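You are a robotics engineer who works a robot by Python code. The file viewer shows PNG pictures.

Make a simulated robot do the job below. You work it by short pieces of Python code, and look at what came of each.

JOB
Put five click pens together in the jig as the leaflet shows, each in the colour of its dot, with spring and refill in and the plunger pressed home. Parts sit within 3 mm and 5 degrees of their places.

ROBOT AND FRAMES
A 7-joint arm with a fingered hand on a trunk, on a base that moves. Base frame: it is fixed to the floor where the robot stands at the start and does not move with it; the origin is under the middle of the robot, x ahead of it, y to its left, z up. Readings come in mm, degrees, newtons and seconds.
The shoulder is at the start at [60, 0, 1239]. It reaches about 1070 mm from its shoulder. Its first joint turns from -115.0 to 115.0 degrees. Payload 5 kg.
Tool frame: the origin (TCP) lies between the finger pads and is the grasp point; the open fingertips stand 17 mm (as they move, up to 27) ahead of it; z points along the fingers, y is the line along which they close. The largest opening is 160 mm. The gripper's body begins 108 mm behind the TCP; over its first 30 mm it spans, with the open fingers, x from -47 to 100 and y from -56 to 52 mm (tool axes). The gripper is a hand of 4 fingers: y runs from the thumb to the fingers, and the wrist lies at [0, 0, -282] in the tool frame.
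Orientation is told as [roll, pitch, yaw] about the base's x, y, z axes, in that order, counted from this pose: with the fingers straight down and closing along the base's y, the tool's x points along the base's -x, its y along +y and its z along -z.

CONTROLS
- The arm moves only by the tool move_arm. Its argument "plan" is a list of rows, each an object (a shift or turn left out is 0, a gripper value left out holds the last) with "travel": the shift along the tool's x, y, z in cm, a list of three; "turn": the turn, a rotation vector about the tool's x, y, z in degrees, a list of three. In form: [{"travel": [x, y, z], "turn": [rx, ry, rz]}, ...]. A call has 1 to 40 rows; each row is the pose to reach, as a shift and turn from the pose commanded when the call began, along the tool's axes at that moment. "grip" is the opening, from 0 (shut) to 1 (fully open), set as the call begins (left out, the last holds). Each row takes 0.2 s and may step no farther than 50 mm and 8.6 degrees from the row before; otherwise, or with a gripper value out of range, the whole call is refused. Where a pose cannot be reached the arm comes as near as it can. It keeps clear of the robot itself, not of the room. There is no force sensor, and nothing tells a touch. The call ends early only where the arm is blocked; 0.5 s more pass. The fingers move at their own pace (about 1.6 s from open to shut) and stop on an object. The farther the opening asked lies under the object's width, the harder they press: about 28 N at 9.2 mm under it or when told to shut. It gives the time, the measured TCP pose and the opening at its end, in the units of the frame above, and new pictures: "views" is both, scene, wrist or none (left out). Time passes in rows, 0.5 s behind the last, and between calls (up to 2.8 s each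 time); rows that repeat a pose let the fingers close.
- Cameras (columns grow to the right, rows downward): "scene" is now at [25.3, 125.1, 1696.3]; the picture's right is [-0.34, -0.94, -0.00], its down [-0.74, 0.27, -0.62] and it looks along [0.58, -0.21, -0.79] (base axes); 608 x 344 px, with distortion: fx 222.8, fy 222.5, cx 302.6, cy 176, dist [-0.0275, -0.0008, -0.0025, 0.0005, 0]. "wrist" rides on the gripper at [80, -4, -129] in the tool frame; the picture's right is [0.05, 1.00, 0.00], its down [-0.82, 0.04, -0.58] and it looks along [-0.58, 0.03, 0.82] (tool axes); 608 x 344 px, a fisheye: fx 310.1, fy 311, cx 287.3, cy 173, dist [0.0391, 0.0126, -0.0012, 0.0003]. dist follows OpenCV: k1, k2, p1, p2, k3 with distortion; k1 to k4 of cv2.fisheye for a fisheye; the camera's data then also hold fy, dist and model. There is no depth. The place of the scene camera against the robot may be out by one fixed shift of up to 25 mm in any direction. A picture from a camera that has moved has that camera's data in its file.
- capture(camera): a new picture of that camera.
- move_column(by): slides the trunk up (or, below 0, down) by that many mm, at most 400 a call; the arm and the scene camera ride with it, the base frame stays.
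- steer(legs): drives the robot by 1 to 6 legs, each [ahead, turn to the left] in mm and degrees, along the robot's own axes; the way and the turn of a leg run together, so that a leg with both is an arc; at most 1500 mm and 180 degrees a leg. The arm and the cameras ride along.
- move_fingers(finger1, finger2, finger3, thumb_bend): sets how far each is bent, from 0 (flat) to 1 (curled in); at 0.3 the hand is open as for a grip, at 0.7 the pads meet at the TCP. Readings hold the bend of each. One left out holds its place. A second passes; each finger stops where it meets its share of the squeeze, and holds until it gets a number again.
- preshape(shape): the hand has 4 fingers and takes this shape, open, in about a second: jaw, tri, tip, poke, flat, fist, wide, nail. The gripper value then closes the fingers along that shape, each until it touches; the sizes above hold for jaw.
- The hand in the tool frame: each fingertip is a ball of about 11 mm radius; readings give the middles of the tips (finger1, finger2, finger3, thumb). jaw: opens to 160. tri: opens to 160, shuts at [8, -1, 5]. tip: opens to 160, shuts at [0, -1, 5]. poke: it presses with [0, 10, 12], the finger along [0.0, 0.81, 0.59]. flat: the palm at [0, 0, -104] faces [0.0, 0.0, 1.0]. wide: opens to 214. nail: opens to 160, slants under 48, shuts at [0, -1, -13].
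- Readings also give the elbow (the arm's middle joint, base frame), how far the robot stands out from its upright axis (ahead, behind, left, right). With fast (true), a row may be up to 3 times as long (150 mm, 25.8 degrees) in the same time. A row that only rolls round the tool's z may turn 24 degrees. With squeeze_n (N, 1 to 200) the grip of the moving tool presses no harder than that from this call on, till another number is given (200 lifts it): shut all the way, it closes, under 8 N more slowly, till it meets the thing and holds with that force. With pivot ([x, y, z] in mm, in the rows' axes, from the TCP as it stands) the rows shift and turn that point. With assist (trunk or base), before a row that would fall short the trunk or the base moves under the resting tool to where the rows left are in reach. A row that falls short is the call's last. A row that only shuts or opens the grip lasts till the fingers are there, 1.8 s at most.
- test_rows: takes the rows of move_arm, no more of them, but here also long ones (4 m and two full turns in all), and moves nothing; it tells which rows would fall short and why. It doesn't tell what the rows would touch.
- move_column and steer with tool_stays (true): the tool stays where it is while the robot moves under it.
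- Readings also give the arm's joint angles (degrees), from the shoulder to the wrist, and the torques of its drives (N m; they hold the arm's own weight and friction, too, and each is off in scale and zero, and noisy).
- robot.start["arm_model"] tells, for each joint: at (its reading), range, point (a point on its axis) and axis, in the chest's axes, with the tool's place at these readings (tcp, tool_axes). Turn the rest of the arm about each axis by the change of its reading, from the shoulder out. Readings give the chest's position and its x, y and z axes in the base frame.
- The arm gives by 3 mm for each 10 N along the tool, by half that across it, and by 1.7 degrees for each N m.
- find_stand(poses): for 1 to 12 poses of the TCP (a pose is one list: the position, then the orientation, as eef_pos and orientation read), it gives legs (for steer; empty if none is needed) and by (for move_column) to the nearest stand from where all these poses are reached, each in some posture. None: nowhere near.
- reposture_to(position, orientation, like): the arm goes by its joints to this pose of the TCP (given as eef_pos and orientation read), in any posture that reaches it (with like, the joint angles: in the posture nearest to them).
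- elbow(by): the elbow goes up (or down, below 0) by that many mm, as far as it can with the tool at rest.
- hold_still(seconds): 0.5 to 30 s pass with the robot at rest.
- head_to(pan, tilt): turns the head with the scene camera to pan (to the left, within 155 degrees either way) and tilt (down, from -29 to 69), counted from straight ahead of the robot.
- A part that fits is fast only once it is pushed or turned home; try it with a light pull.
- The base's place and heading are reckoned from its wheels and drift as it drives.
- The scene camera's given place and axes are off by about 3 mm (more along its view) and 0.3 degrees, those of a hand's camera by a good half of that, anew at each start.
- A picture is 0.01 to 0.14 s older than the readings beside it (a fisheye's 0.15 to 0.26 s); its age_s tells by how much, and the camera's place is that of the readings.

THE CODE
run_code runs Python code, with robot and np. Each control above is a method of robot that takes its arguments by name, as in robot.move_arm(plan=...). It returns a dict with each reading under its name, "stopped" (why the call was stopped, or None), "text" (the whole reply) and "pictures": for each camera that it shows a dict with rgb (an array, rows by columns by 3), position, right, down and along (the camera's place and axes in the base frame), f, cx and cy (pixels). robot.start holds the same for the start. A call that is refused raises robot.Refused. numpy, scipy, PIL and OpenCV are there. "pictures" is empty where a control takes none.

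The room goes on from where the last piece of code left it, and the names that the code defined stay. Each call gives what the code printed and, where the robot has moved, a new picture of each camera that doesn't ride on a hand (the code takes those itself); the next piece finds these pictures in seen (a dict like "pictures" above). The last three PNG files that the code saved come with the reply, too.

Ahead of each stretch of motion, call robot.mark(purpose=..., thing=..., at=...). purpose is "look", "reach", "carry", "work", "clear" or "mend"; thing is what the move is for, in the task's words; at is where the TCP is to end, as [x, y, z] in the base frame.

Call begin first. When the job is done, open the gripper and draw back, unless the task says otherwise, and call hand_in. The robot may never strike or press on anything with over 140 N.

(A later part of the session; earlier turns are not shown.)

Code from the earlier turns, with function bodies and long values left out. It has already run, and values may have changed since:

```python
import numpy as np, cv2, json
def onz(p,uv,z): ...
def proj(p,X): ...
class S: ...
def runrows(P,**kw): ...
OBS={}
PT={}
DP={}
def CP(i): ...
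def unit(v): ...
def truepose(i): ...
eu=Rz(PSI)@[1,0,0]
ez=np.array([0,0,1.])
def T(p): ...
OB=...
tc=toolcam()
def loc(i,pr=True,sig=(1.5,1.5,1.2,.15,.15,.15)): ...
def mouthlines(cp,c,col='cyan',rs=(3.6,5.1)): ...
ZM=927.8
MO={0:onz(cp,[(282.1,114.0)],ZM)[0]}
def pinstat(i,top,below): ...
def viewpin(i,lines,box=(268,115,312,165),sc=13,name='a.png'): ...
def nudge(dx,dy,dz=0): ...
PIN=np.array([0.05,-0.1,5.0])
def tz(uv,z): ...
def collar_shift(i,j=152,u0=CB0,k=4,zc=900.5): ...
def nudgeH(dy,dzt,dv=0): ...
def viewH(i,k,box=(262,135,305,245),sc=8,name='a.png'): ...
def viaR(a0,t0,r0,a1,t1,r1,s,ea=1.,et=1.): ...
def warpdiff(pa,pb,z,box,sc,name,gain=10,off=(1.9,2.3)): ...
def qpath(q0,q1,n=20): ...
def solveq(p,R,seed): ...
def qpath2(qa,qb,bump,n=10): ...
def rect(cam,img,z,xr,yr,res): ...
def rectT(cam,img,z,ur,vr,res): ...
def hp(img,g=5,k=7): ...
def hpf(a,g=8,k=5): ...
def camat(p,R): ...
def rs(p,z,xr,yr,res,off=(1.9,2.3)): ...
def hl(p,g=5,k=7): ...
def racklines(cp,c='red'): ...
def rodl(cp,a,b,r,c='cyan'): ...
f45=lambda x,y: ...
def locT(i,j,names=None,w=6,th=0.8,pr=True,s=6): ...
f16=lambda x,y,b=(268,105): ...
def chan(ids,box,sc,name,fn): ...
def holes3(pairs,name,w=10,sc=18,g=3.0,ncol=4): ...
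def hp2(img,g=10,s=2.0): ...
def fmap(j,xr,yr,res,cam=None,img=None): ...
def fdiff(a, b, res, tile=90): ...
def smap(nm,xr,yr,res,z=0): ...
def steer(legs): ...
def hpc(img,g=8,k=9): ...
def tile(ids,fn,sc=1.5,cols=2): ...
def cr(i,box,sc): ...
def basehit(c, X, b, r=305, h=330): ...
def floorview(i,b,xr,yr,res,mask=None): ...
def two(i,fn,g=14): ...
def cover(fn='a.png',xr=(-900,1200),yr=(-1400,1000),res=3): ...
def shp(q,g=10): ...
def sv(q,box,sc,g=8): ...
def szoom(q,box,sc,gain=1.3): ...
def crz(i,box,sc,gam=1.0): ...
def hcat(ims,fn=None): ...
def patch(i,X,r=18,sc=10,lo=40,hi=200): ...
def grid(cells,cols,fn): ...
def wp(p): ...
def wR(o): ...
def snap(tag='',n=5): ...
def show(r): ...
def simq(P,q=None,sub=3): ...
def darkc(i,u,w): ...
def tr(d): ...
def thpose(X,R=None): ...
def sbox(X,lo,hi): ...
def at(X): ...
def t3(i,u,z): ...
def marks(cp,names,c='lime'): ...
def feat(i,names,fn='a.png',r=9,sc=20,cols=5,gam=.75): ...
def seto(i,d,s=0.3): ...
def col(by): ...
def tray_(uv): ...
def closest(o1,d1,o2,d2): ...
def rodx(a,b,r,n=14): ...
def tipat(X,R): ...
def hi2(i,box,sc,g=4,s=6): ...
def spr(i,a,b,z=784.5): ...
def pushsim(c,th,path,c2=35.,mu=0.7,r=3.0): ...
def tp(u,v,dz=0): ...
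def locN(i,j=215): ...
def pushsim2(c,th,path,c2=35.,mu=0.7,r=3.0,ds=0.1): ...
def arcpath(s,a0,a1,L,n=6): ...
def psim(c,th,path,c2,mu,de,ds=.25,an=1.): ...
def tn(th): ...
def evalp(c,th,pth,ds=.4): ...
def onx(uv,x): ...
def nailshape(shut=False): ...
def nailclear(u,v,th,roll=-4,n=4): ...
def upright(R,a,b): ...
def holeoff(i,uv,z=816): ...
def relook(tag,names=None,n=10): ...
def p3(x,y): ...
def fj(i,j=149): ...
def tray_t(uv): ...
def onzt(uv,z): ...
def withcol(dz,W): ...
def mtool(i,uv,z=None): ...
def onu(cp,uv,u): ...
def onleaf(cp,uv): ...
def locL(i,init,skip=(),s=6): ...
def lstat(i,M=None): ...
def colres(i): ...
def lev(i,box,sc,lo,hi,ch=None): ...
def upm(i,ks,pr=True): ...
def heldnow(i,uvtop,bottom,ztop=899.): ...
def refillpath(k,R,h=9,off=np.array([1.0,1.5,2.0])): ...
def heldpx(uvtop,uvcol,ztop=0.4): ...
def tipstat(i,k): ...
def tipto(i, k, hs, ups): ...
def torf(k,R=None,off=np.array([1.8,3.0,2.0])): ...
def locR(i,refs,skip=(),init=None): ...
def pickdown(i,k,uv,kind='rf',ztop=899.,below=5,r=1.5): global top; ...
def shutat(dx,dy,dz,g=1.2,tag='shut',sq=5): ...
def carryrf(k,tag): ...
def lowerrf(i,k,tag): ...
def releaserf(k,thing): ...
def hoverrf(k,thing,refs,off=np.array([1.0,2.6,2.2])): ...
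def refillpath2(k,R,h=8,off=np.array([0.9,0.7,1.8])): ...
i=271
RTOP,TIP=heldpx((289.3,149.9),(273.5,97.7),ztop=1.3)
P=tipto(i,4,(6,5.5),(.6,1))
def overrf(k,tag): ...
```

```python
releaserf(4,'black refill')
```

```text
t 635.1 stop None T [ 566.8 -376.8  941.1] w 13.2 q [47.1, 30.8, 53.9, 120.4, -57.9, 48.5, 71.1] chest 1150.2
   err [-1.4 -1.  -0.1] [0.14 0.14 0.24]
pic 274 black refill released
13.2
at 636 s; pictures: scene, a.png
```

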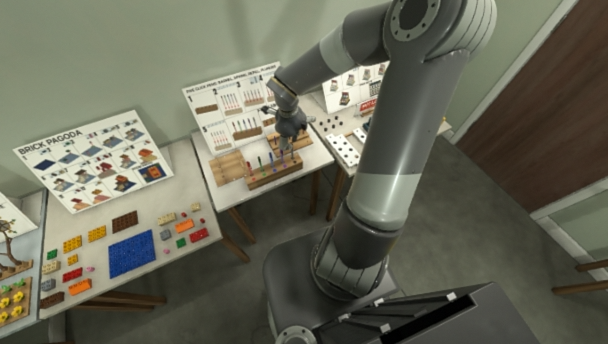

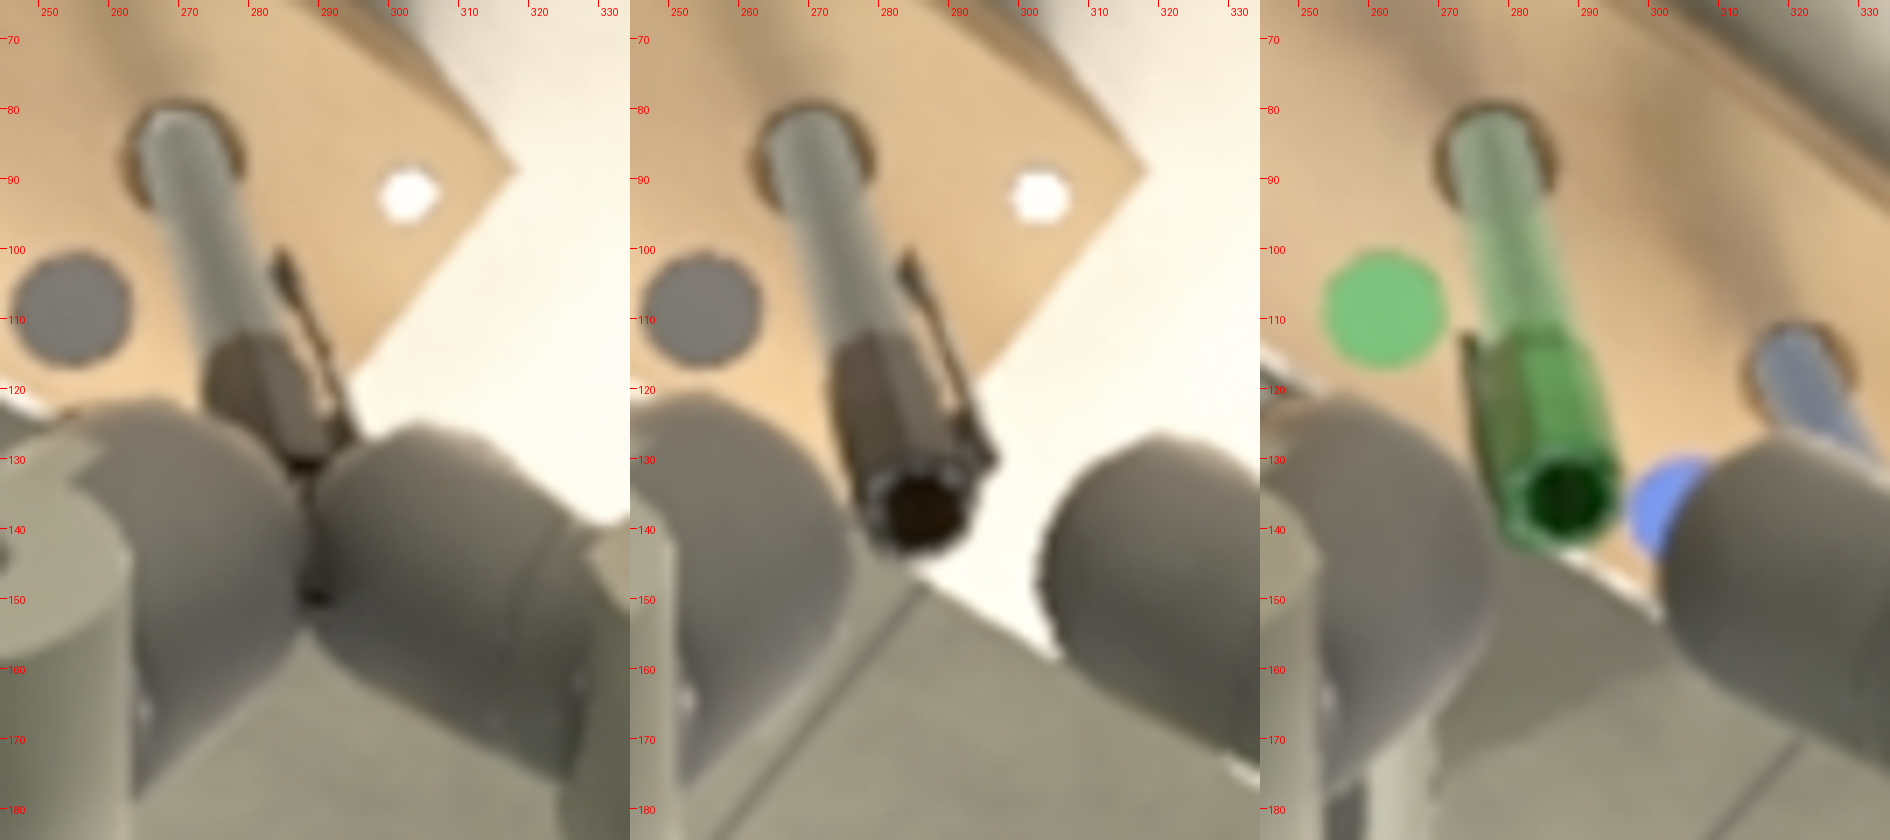

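```python
hoverrf(3,'red refill',(267,268,260,210))
```

```text
q range [ 35.  30.  46.  80. -62.  51.  48.] [ 48.  55.  55. 119. -57.  68.  68.] max step [2.3 3.9 1.7 6.6 1.4 3.5 3.9]
9 rows; nearest: [(5.9, 'bar4', 'thtip', 0), (8.3, 'rf3', 'thtip', 8), (13.3, 'rf4', 'f2tip', 8), (21.3, 'bar3', 'thtip', 0)]
every row is in reach
t 638.0 stop None T [ 739.3 -459.2  914.9] w 13.2 q [35.3, 54.5, 45.5, 80.6, -62.1, 66.4, 48.8] chest 1150.4
   err [-0.9  1.5  0.2] [-0.06 -0.07  0.21]
pic 275 hover rf3
loc 275 [-0.33  1.64  1.65 -0.09 -0.24  0.26] sd [0.3  0.42 0.54] res {'rf3b': [1.3, 0.6], 'pl4t': [0.5, -0.7], 'rscrewR': [-0.3, 0.2], 'rscrewL': [0.3, 0.2], 'h2': [0.1, 0.2], 'h3': [0.4, -0.3], 'pl2t': [-0.9, 0.3], 'rf4b': [0.2, -0.2], 'pl0b': [-0.5, 0.1], 'pl1b': [-0.3, -0.1], 'pl2b': [-0.2, -0.2], 'h4': [-0.3, -0.2]}
at 638 s; pictures: scene, a.png, b.png
```

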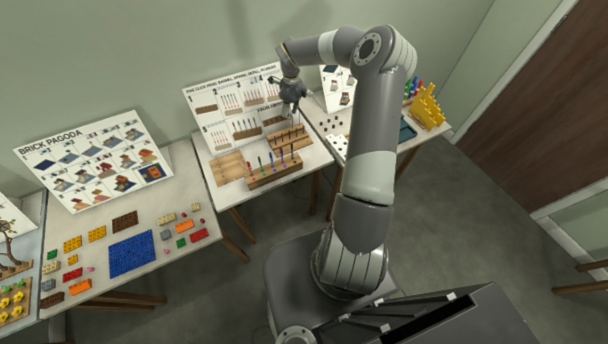

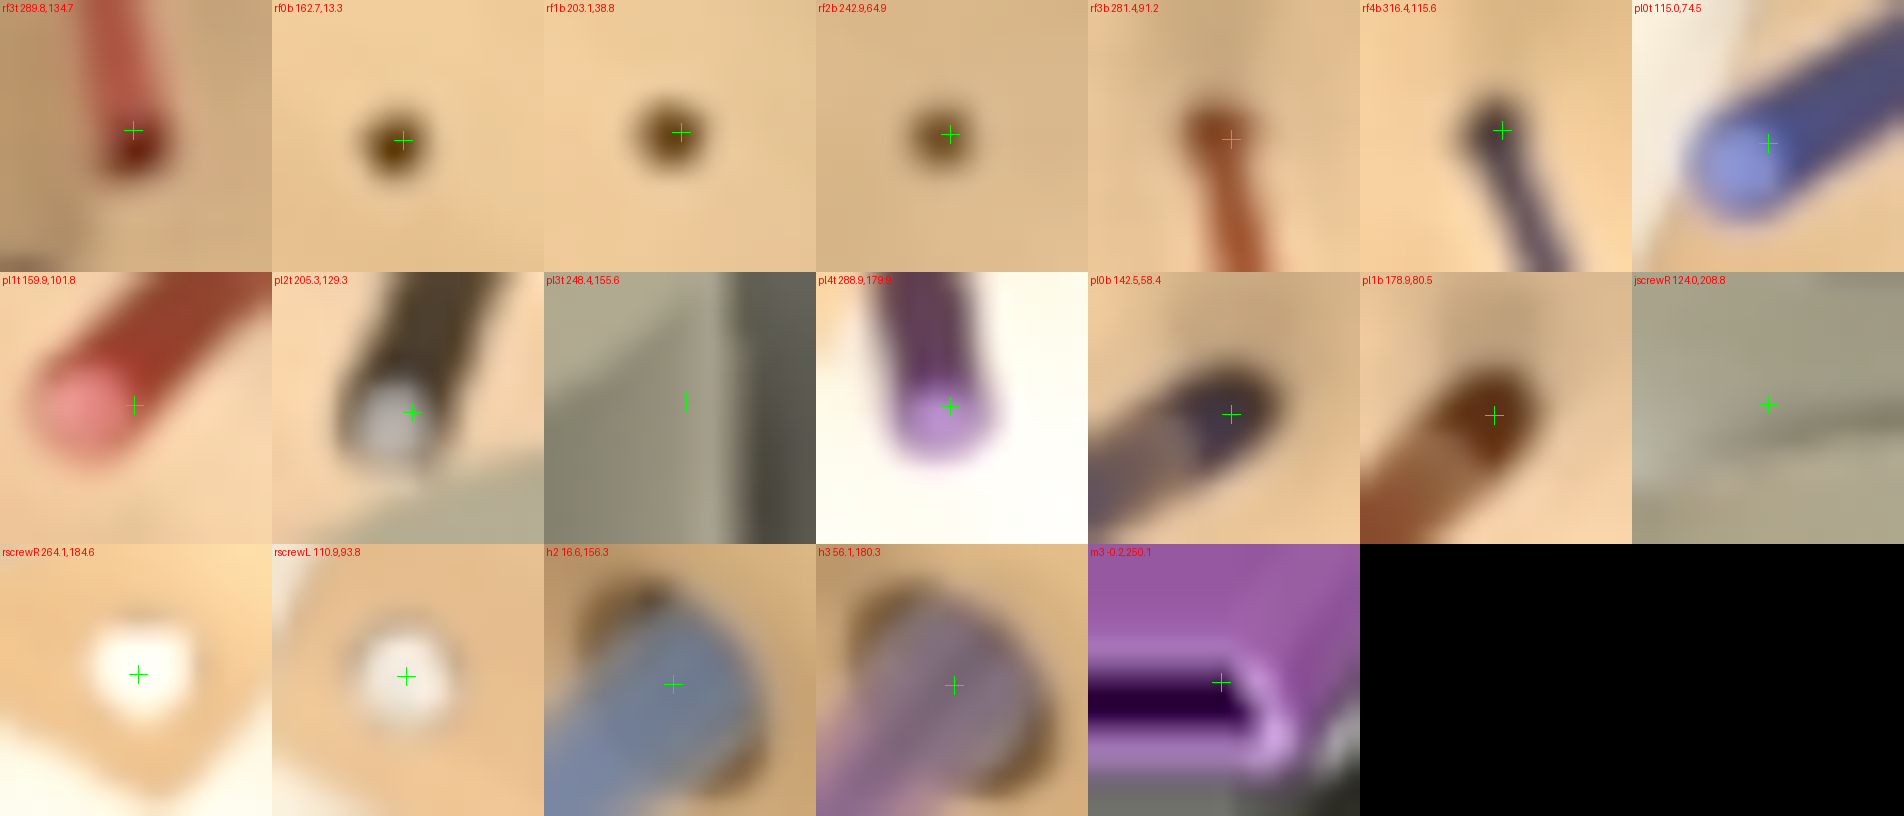

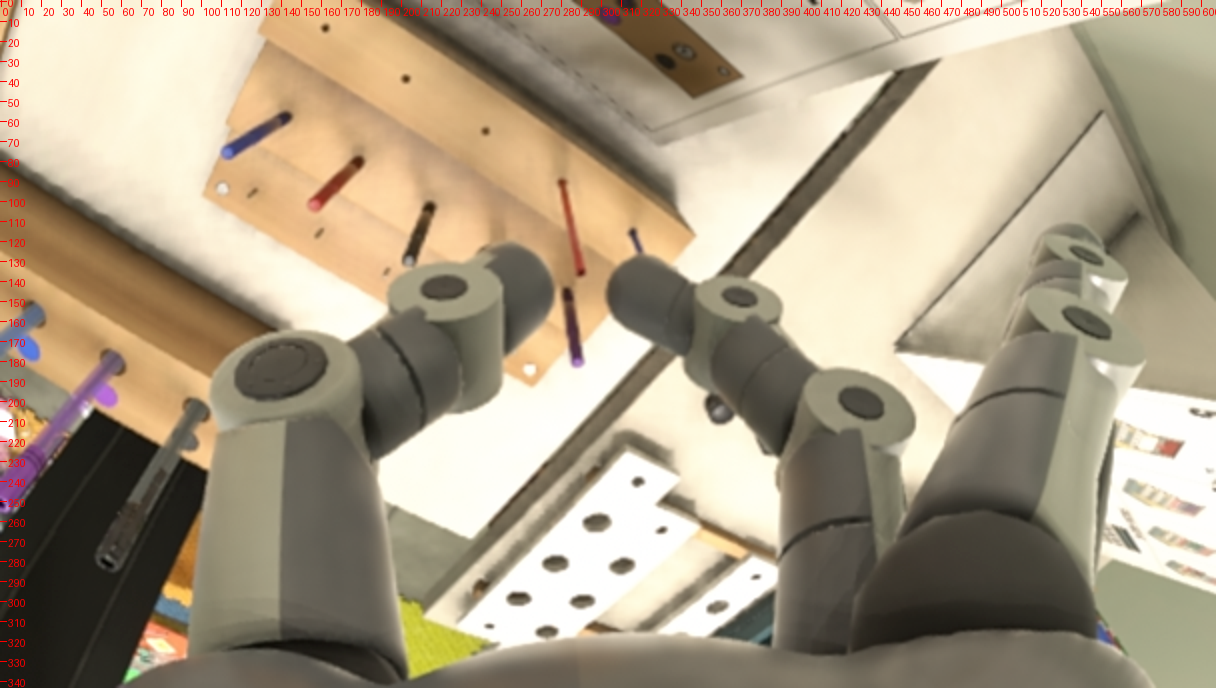

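```python
i=275
for k in [k for k in OBS if k[0]==i]: del OBS[k]
seto(i,{'rf0b':(-.6,.3),'rf1b':(-.6,.1),'rf2b':(-.5,.2),'rf3b':(-.9,-.4),'rf4b':(-.6,.1),'pl4t':(-.4,.5),'pl2t':(-1.1,.3),'rscrewR':(.2,-.4),'rscrewL':(-.1,0),'h2':(0,.1),'h3':(-.1,.2)},0.4);loc(i,sig=(2.5,2.5,2,.25,.25,.25))
top=onz(CP(i),(290.0,135.6),899)[0];print(T(top));pinstat(i,top,5.7)
def pinoff(i,top,below):
    pt,Rt=truepose(i);d=top-ez*below-(pt+Rt@PIN);return Rt.T@(d*[1,1,0]),d[2]
o,dz=pinoff(i,top,5.7)
if abs(o[0])<1.3 and -1<o[1]<1.8:
    col(dz);i=shutat(0,0,0,tag='rf3 shut');pinstat(i,top,5.7)
    hcat([crz(k,(255,80,325,180),8,0.7) for k in (i-1,i,253)],'a.png')
```

```text
loc 275 [ 0.33  1.17  1.16 -0.04  0.01  0.14] sd [0.25 0.33 0.43] res {'rf0b': [-0.3, -0.1], 'rf1b': [-0.2, -0.0], 'rf2b': [-0.2, -0.2], 'rf3b': [0.4, 0.4], 'rf4b': [0.3, -0.1], 'pl4t': [-0.2, -0.3], 'pl2t': [0.3, -0.0], 'rscrewR': [-0.3, 0.4], 'rscrewL': [-0.1, 0.1], 'h2': [0.2, 0.1], 'h3': [0.1, -0.1]}
[ 742.1  -459.25  899.  ]
pinch above wanted 17.5 needed shift tool [0.97 0.85 0.13]
t 639.3 stop None T [ 739.  -460.8  897.7] w 13.2 q [35.5, 54.7, 45.8, 80.5, -62.4, 66.6, 48.8] chest 1133.4
   err [-0.9 -0.2  0.4] [-0.06 -0.07  0.21]
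t 641.0 stop None T [ 738.6 -461.7  897.5] w 0.1 q [35.5, 54.7, 45.7, 80.5, -62.5, 66.6, 48.8] chest 1133.4
   err [-1.2 -1.1  0.2] [ 0.02 -0.    0.21]
pic 276 rf3 shut
[1.69 0.93 1.56 0.1  0.01 0.04] 0.1 [-0.5, 9.3, 7.3] [-0.5, -10.7, 4.3]
pinch above wanted 0.9 needed shift tool [1.67 0.67 0.17]
at 642 s; pictures: scene, a.png
```

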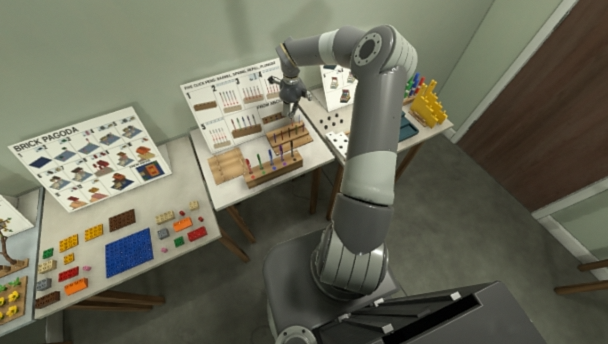

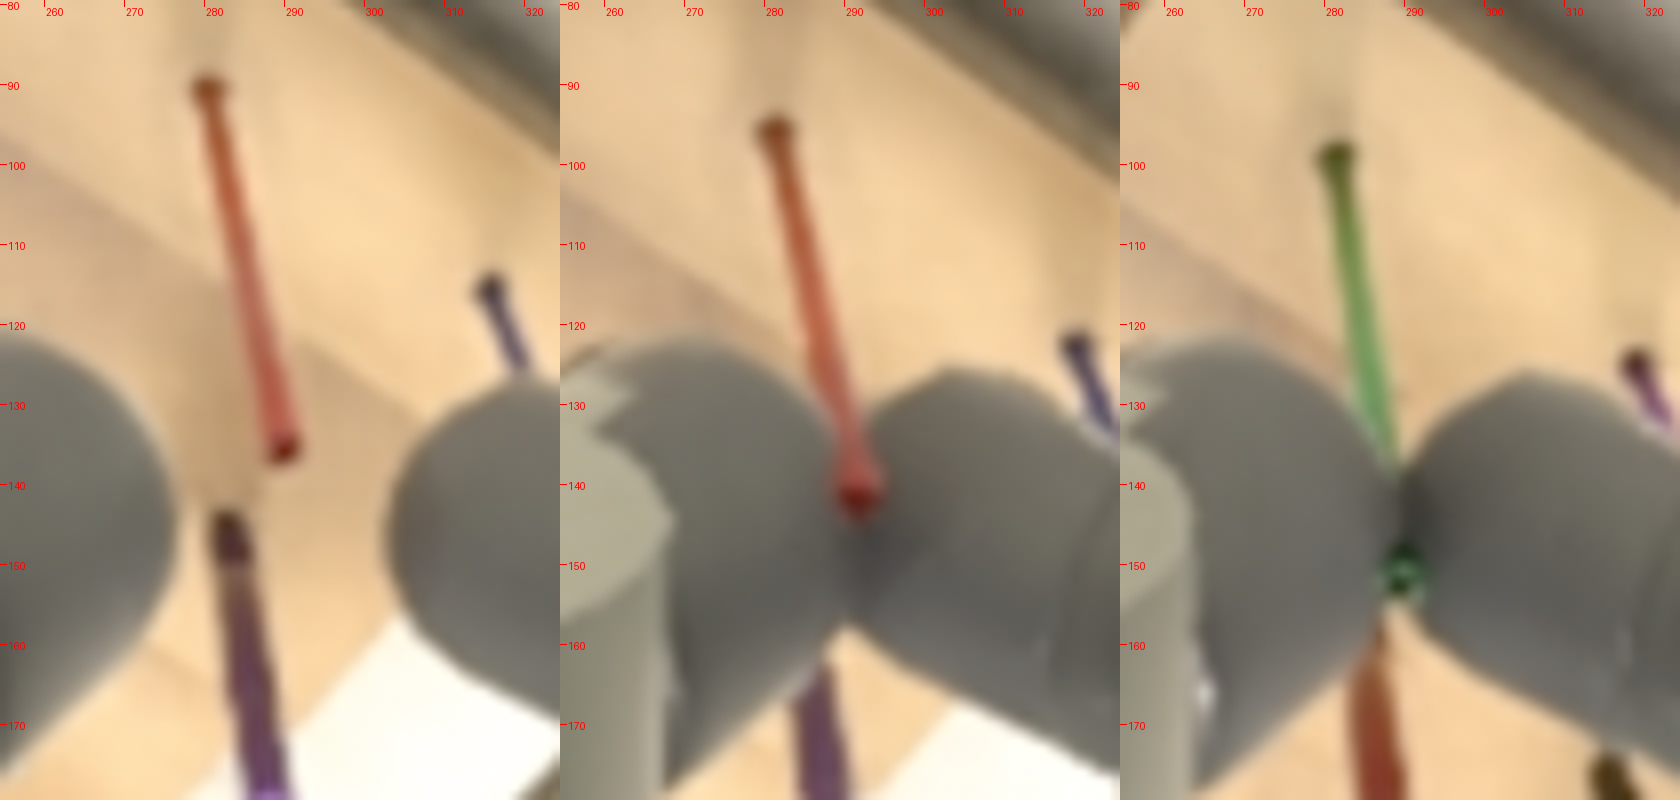

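```python
robot.mark(purpose='mend',thing='red refill',at=[float(x) for x in PT['rf3t']-5*ez])
p=S.p-0.7*ez+S.R@np.array([1.3,0,0.])*[1,1,0]
runrows([(S.p,S.R),(S.p,S.R),(p,S.R),(p,S.R)],grip=12/160,squeeze_n=30);S.last=robot.hold_still(seconds=0.5)
snap('at rf3 b',10);j=S.i
locT(j,275,w=5,s=8,pr=False);print(DP[j].round(2),len([1 for q in OBS if q[0]==j]));pinstat(j,top,5.7)
viewpin(j,rodl(CP(j),top,top-5.7*ez,1.5)+[(proj(tc,PIN+np.array([[-3,0,0],[3,0,0]])),'magenta')],box=(268,120,312,170))
```

```text
t 643.7 stop None T [ 740.8 -459.9  895.7] w 10.4 q [35.3, 55.0, 45.6, 80.1, -62.5, 66.6, 48.8] chest 1133.4
   err [-0.2  0.1 -0.9] [-0.12  0.14  0.21]
pic 277 at rf3 b
[1.01 2.27 1.75 0.07 0.15 0.09] 8
pinch above wanted -0.6 needed shift tool [-0.4   0.51  0.01]
at 644 s; pictures: scene, a.png
```

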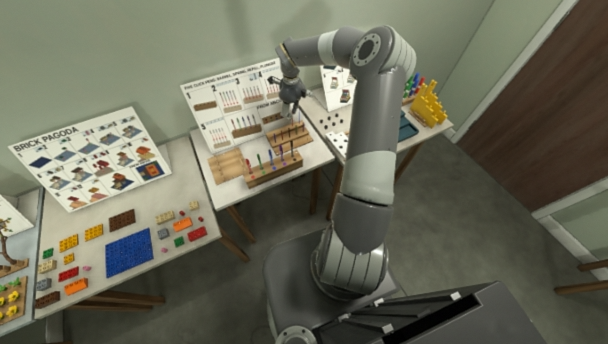

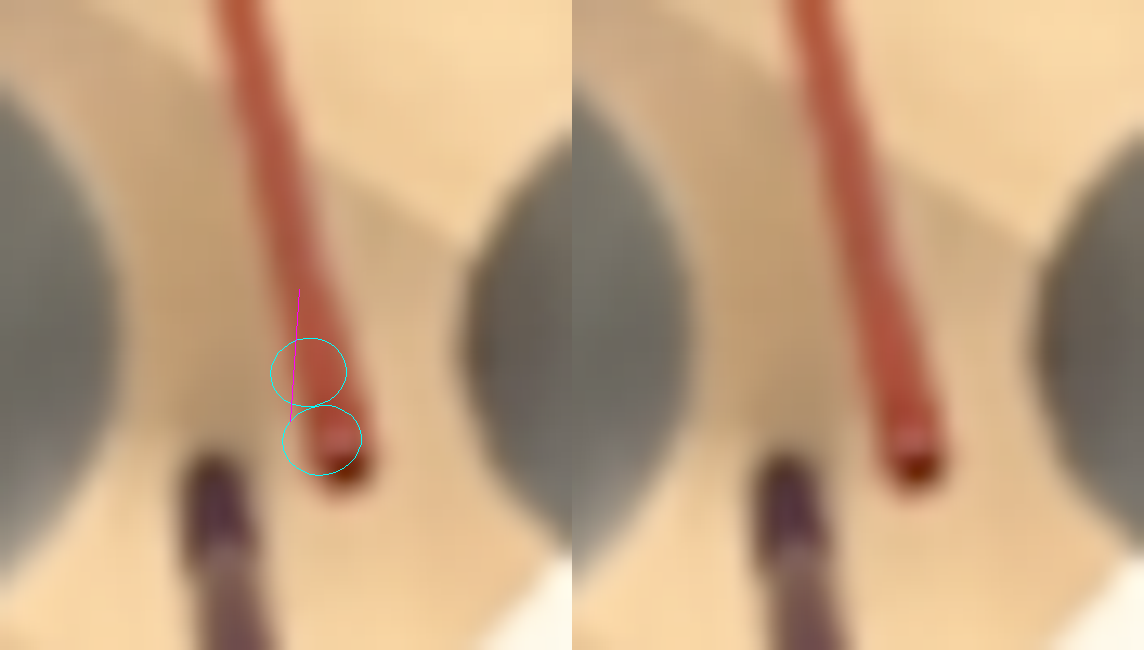

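```python
nudge(-1.2,0.3,0)
snap('at rf3 c',10);j=S.i
locT(j,j-1,w=5,s=8,pr=False);print(DP[j].round(2),len([1 for q in OBS if q[0]==j]))
top=onz(CP(j-1),(293.7,155.3),899)[0];pinstat(j,top,6.3)
viewpin(j,rodl(CP(j),top,top-6.3*ez,1.5)+[(proj(tc,PIN+np.array([[-3,0,0],[3,0,0]])),'magenta')],box=(268,120,312,170))
```

```text
t 644.5 stop None T [ 739.  -460.8  895.8] w 10.4 q [35.4, 54.9, 45.6, 80.5, -62.4, 66.4, 48.9] chest 1133.4
   err [-1.2  0.1 -0.8] [-0.06 -0.07  0.21]
pic 278 at rf3 c
[ 1.24  0.24  1.64 -0.04  0.    0.08] 8
pinch above wanted -0.5 needed shift tool [-0.13  1.48  0.1 ]
at 645 s; pictures: scene, a.png
```

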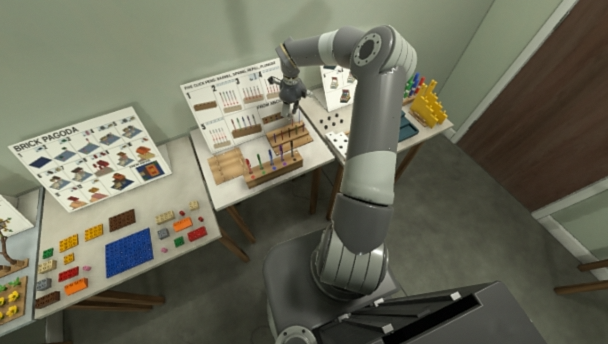

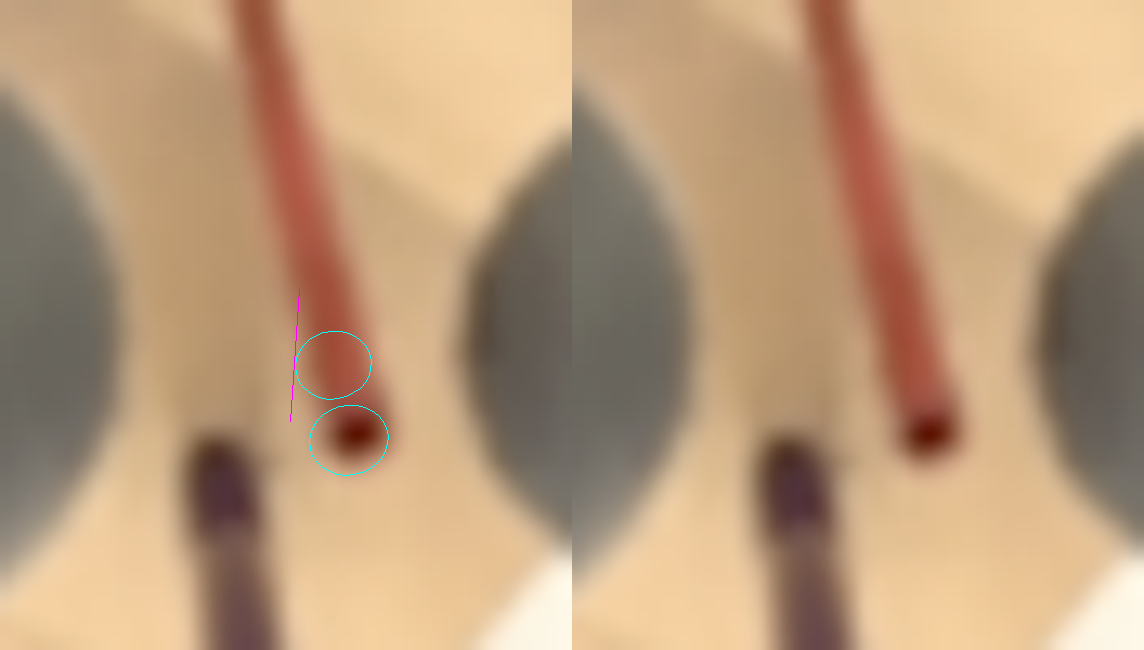

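```python
i=shutat(0,0,0,tag='rf3 shut b');pinstat(i,top,6.3)
hcat([crz(k,(255,80,325,180),8,0.7) for k in (i-1,i,253)],'a.png')
```

```text
t 646.7 stop None T [ 739.1 -460.7  895.8] w 0.0 q [35.4, 54.9, 45.6, 80.5, -62.4, 66.5, 48.9] chest 1133.4
   err [-1.1  0.2 -0.8] [ 0.02 -0.    0.21]
pic 279 rf3 shut b
[ 1.26  0.18  1.45  0.05 -0.03  0.11] 0.0 [-0.4, 9.8, 5.4] [-0.1, -12.0, 4.3]
pinch above wanted -0.8 needed shift tool [-0.1   1.42  0.1 ]
at 647 s; pictures: scene, a.png
```

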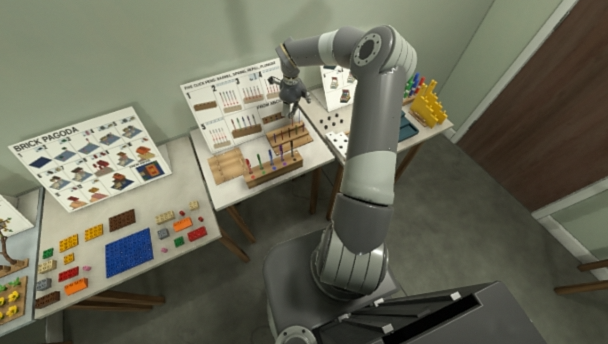

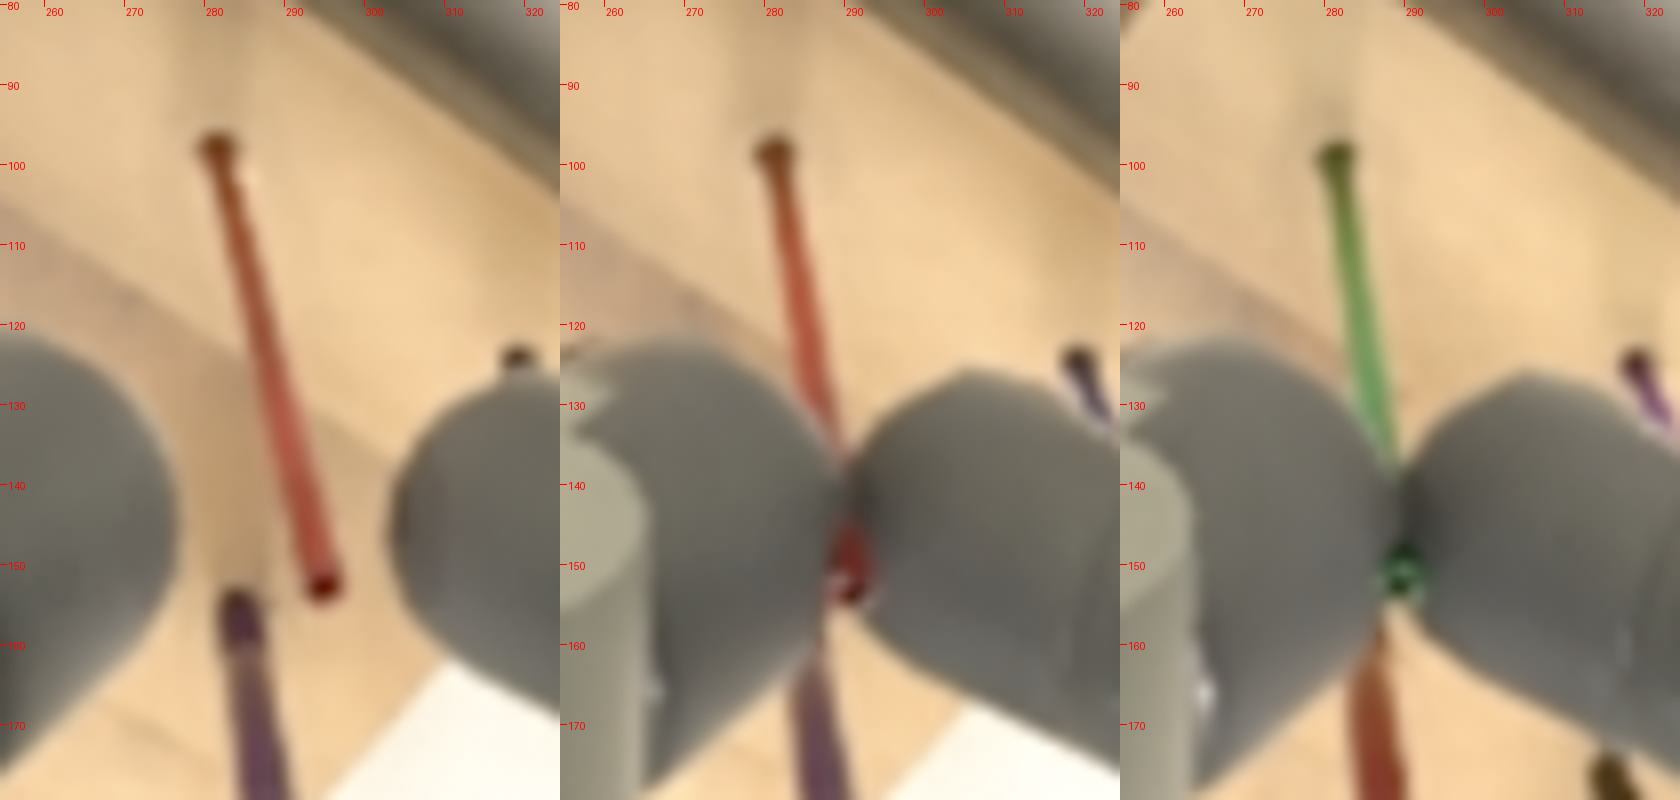

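```python
robot.mark(purpose='carry',thing='red refill',at=[float(x) for x in MO[0]+ez*14])
col(118);OB.pop('rf3');snap('rf3 lifted',10);i=S.i;DP[i]=DP[i-1].copy()
hcat([crz(k,(262,80,305,165),12,0.7) for k in (i,263)],'a.png')
```

```text
t 649.3 stop None T [ 738.3 -459.2 1014.6] w 0.0 q [35.5, 54.7, 45.7, 80.6, -62.4, 66.5, 48.9] chest 1251.0
   err [-2.2  1.5  0. ] [-0.06 -0.07  0.21]
pic 280 rf3 lifted
at 649 s; pictures: scene, a.png
```

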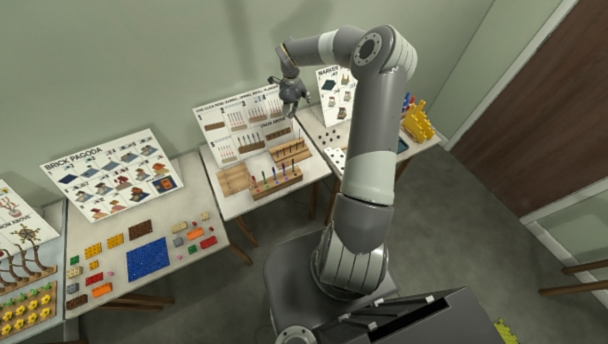

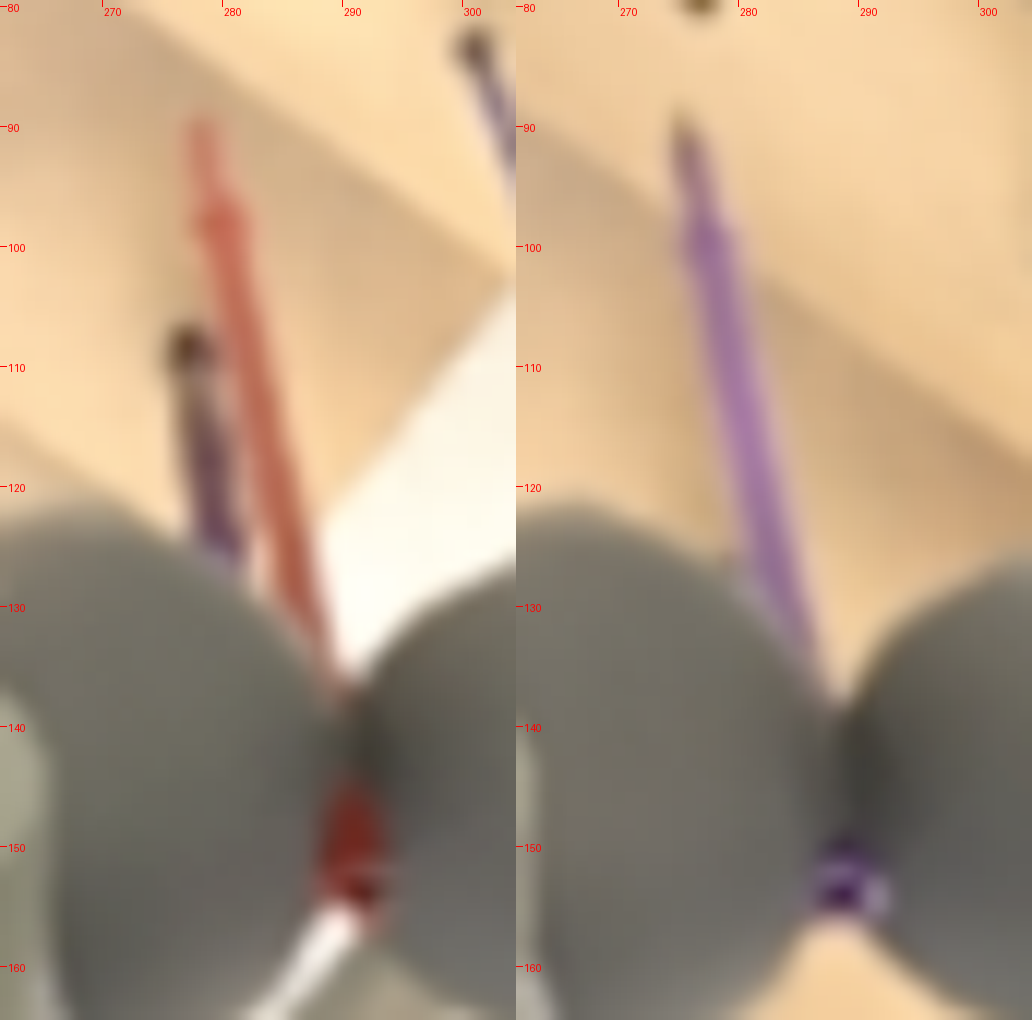

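```python
RTOP,TIP=heldpx((291.5,153.5),(279.9,98.0),ztop=-1.8);print(RTOP.round(1),TIP.round(1),proj(tc,TIP))
carryrf(0,'rf over red')
```

```text
[ 0.3  0.5 -1.8] [ -4.1  -9.2 105.7] [[277.65  87.34]]
q range [ 25.  33.  46.  83. -62.  54.  51.] [ 36.  53.  55. 118. -59.  66.  91.] max step [1.7 2.4 1.  4.1 0.4 1.2 3.5]
14 rows; nearest: [(6.2, 'bar0', 'part', 13), (24.0, 'bar1', 'part', 11), (38.9, 'rf4', 'part', 0), (45.8, 'bar2', 'part', 9)]
every row is in reach
t 652.5 stop None T [ 562.8 -190.8 1040. ] w 0.0 q [24.8, 32.9, 54.7, 118.5, -58.7, 53.9, 91.0] chest 1251.4
   err [-2.5  0.7 -0.2] [0.13 0.1  0.18]
pic 281 rf over red
loc 281 [-0.53  1.89  1.03  0.05 -0.21 -0.04] sd [0.42 0.48 0.54] res {'jscrewL': [-0.0, -0.2], 'd0': [0.1, -0.1], 'd1': [0.0, -0.0], 'd2': [0.1, 0.1], 'm1': [-0.4, 0.2], 'm2': [0.0, 0.5], 'm3': [0.1, -0.3]}
tip above mouth 8.1 shift T [ 3.4  -0.84] lean deg [0.04 0.17]
mouth px [[280.33  81.8 ]]
at 653 s; pictures: scene, a.png, b.png
```

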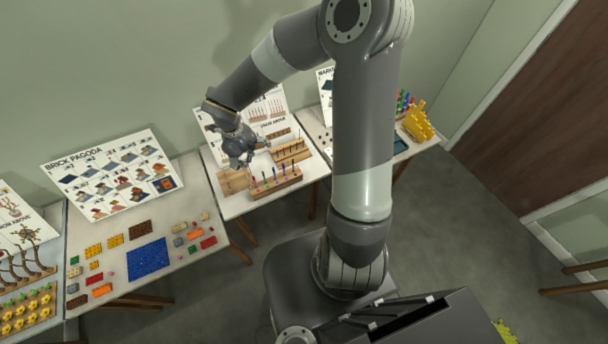

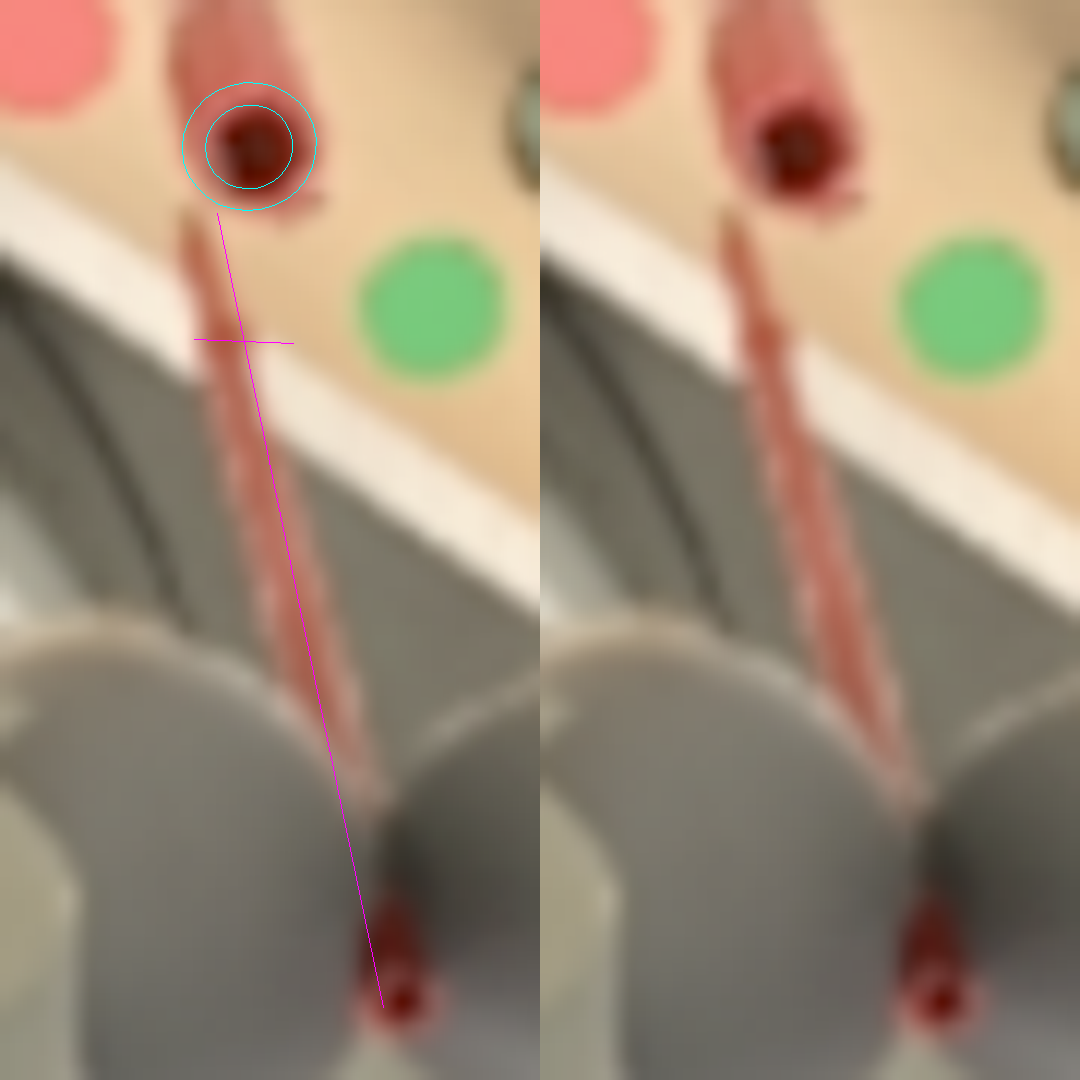

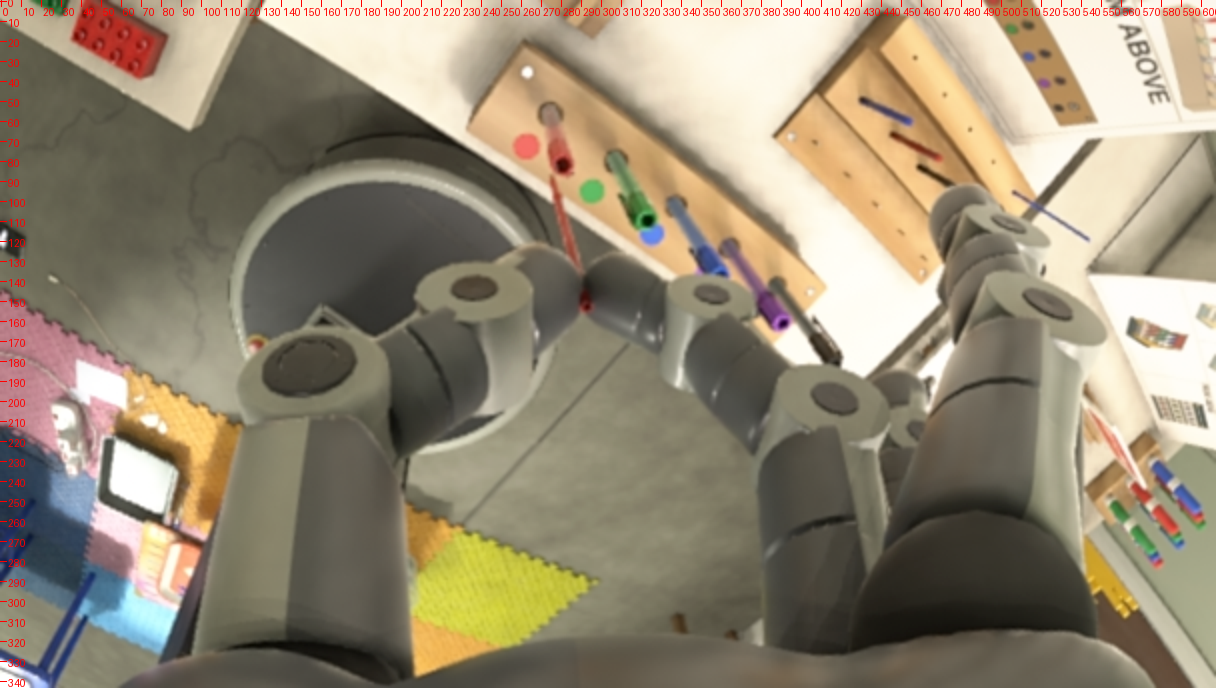

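```python
i=281
RTOP,TIP=heldpx((293.0,153.0),(278.2,98.0),ztop=-1.6);print(RTOP.round(1),TIP.round(1),proj(tc,TIP))
MO[0]=onz(CP(i),(280.9,82.1),ZM)[0];PT['m0']=MO[0].copy();tipstat(i,0)
P=[(p-0.6*eu,R) for p,R in tipto(i,0,(7,6),(.6,1))]
runrows(P);S.last=robot.hold_still(seconds=0.5)
overrf(0,'rf over red b')
```

```text
[ 0.6  1.2 -1.6] [ -4.3 -11.1 105.6] [[275.33  87.43]]
tip above mouth 8.0 shift T [ 4.62 -2.84] lean deg [-0.88  1.21]
t 653.7 stop None T [ 566.2 -192.2 1037. ] w 0.0 q [22.9, 32.9, 53.3, 118.5, -60.4, 53.6, 92.9] chest 1251.4
   err [-1.5  0.2 -1.2] [-0.05  0.28  0.21]
pic 282 rf over red b
[-0.44  1.18  0.86  0.14 -0.14 -0.02] 6
tip above mouth 4.4 shift T [ 0.8  -1.11] lean deg [-0.14 -0.12]
mouth px [[276.58  85.8 ]]
at 654 s; pictures: scene, a.png
```

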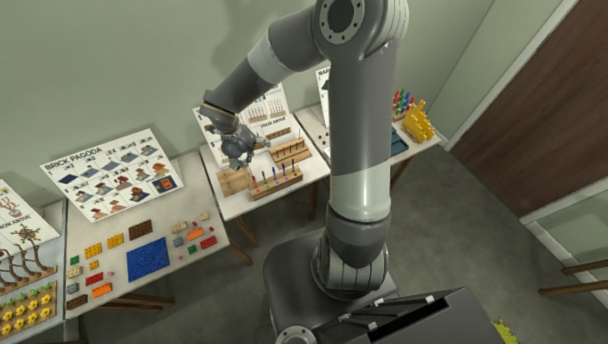

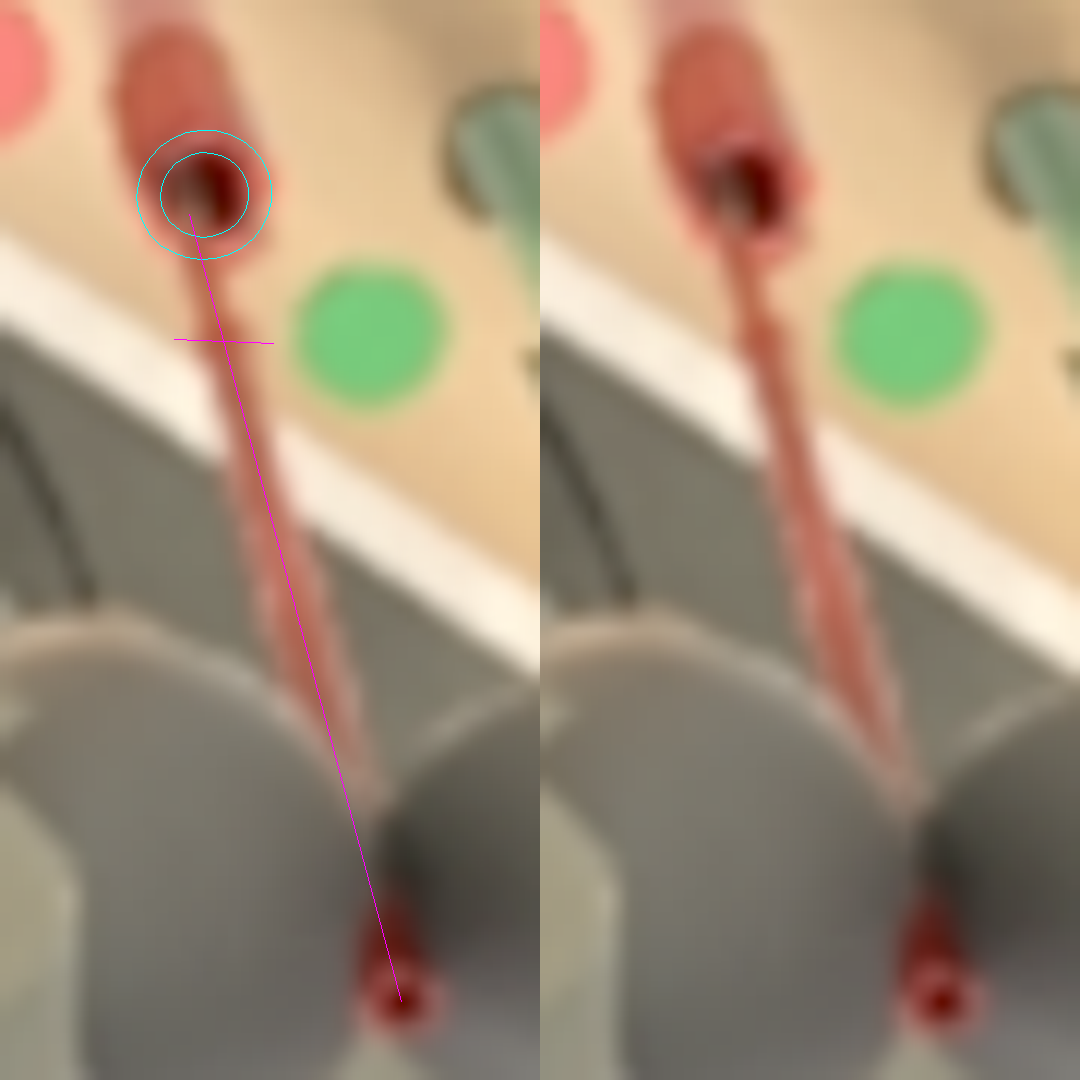

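```python
lowerrf(282,0,'rf in red')
```

```text
t 655.9 stop None T [ 565.7 -191.6  943.9] w 0.0 q [23.3, 33.0, 53.8, 118.5, -60.7, 53.9, 93.0] chest 1155.5
   err [-2.1  0.7  0.5] [0.09 0.14 0.21]
pic 283 rf in red
[0.58, -16.24, 5.43, -8.94, -0.22, -0.23, 0.11] 0.0
at 656 s; pictures: scene, a.png
```

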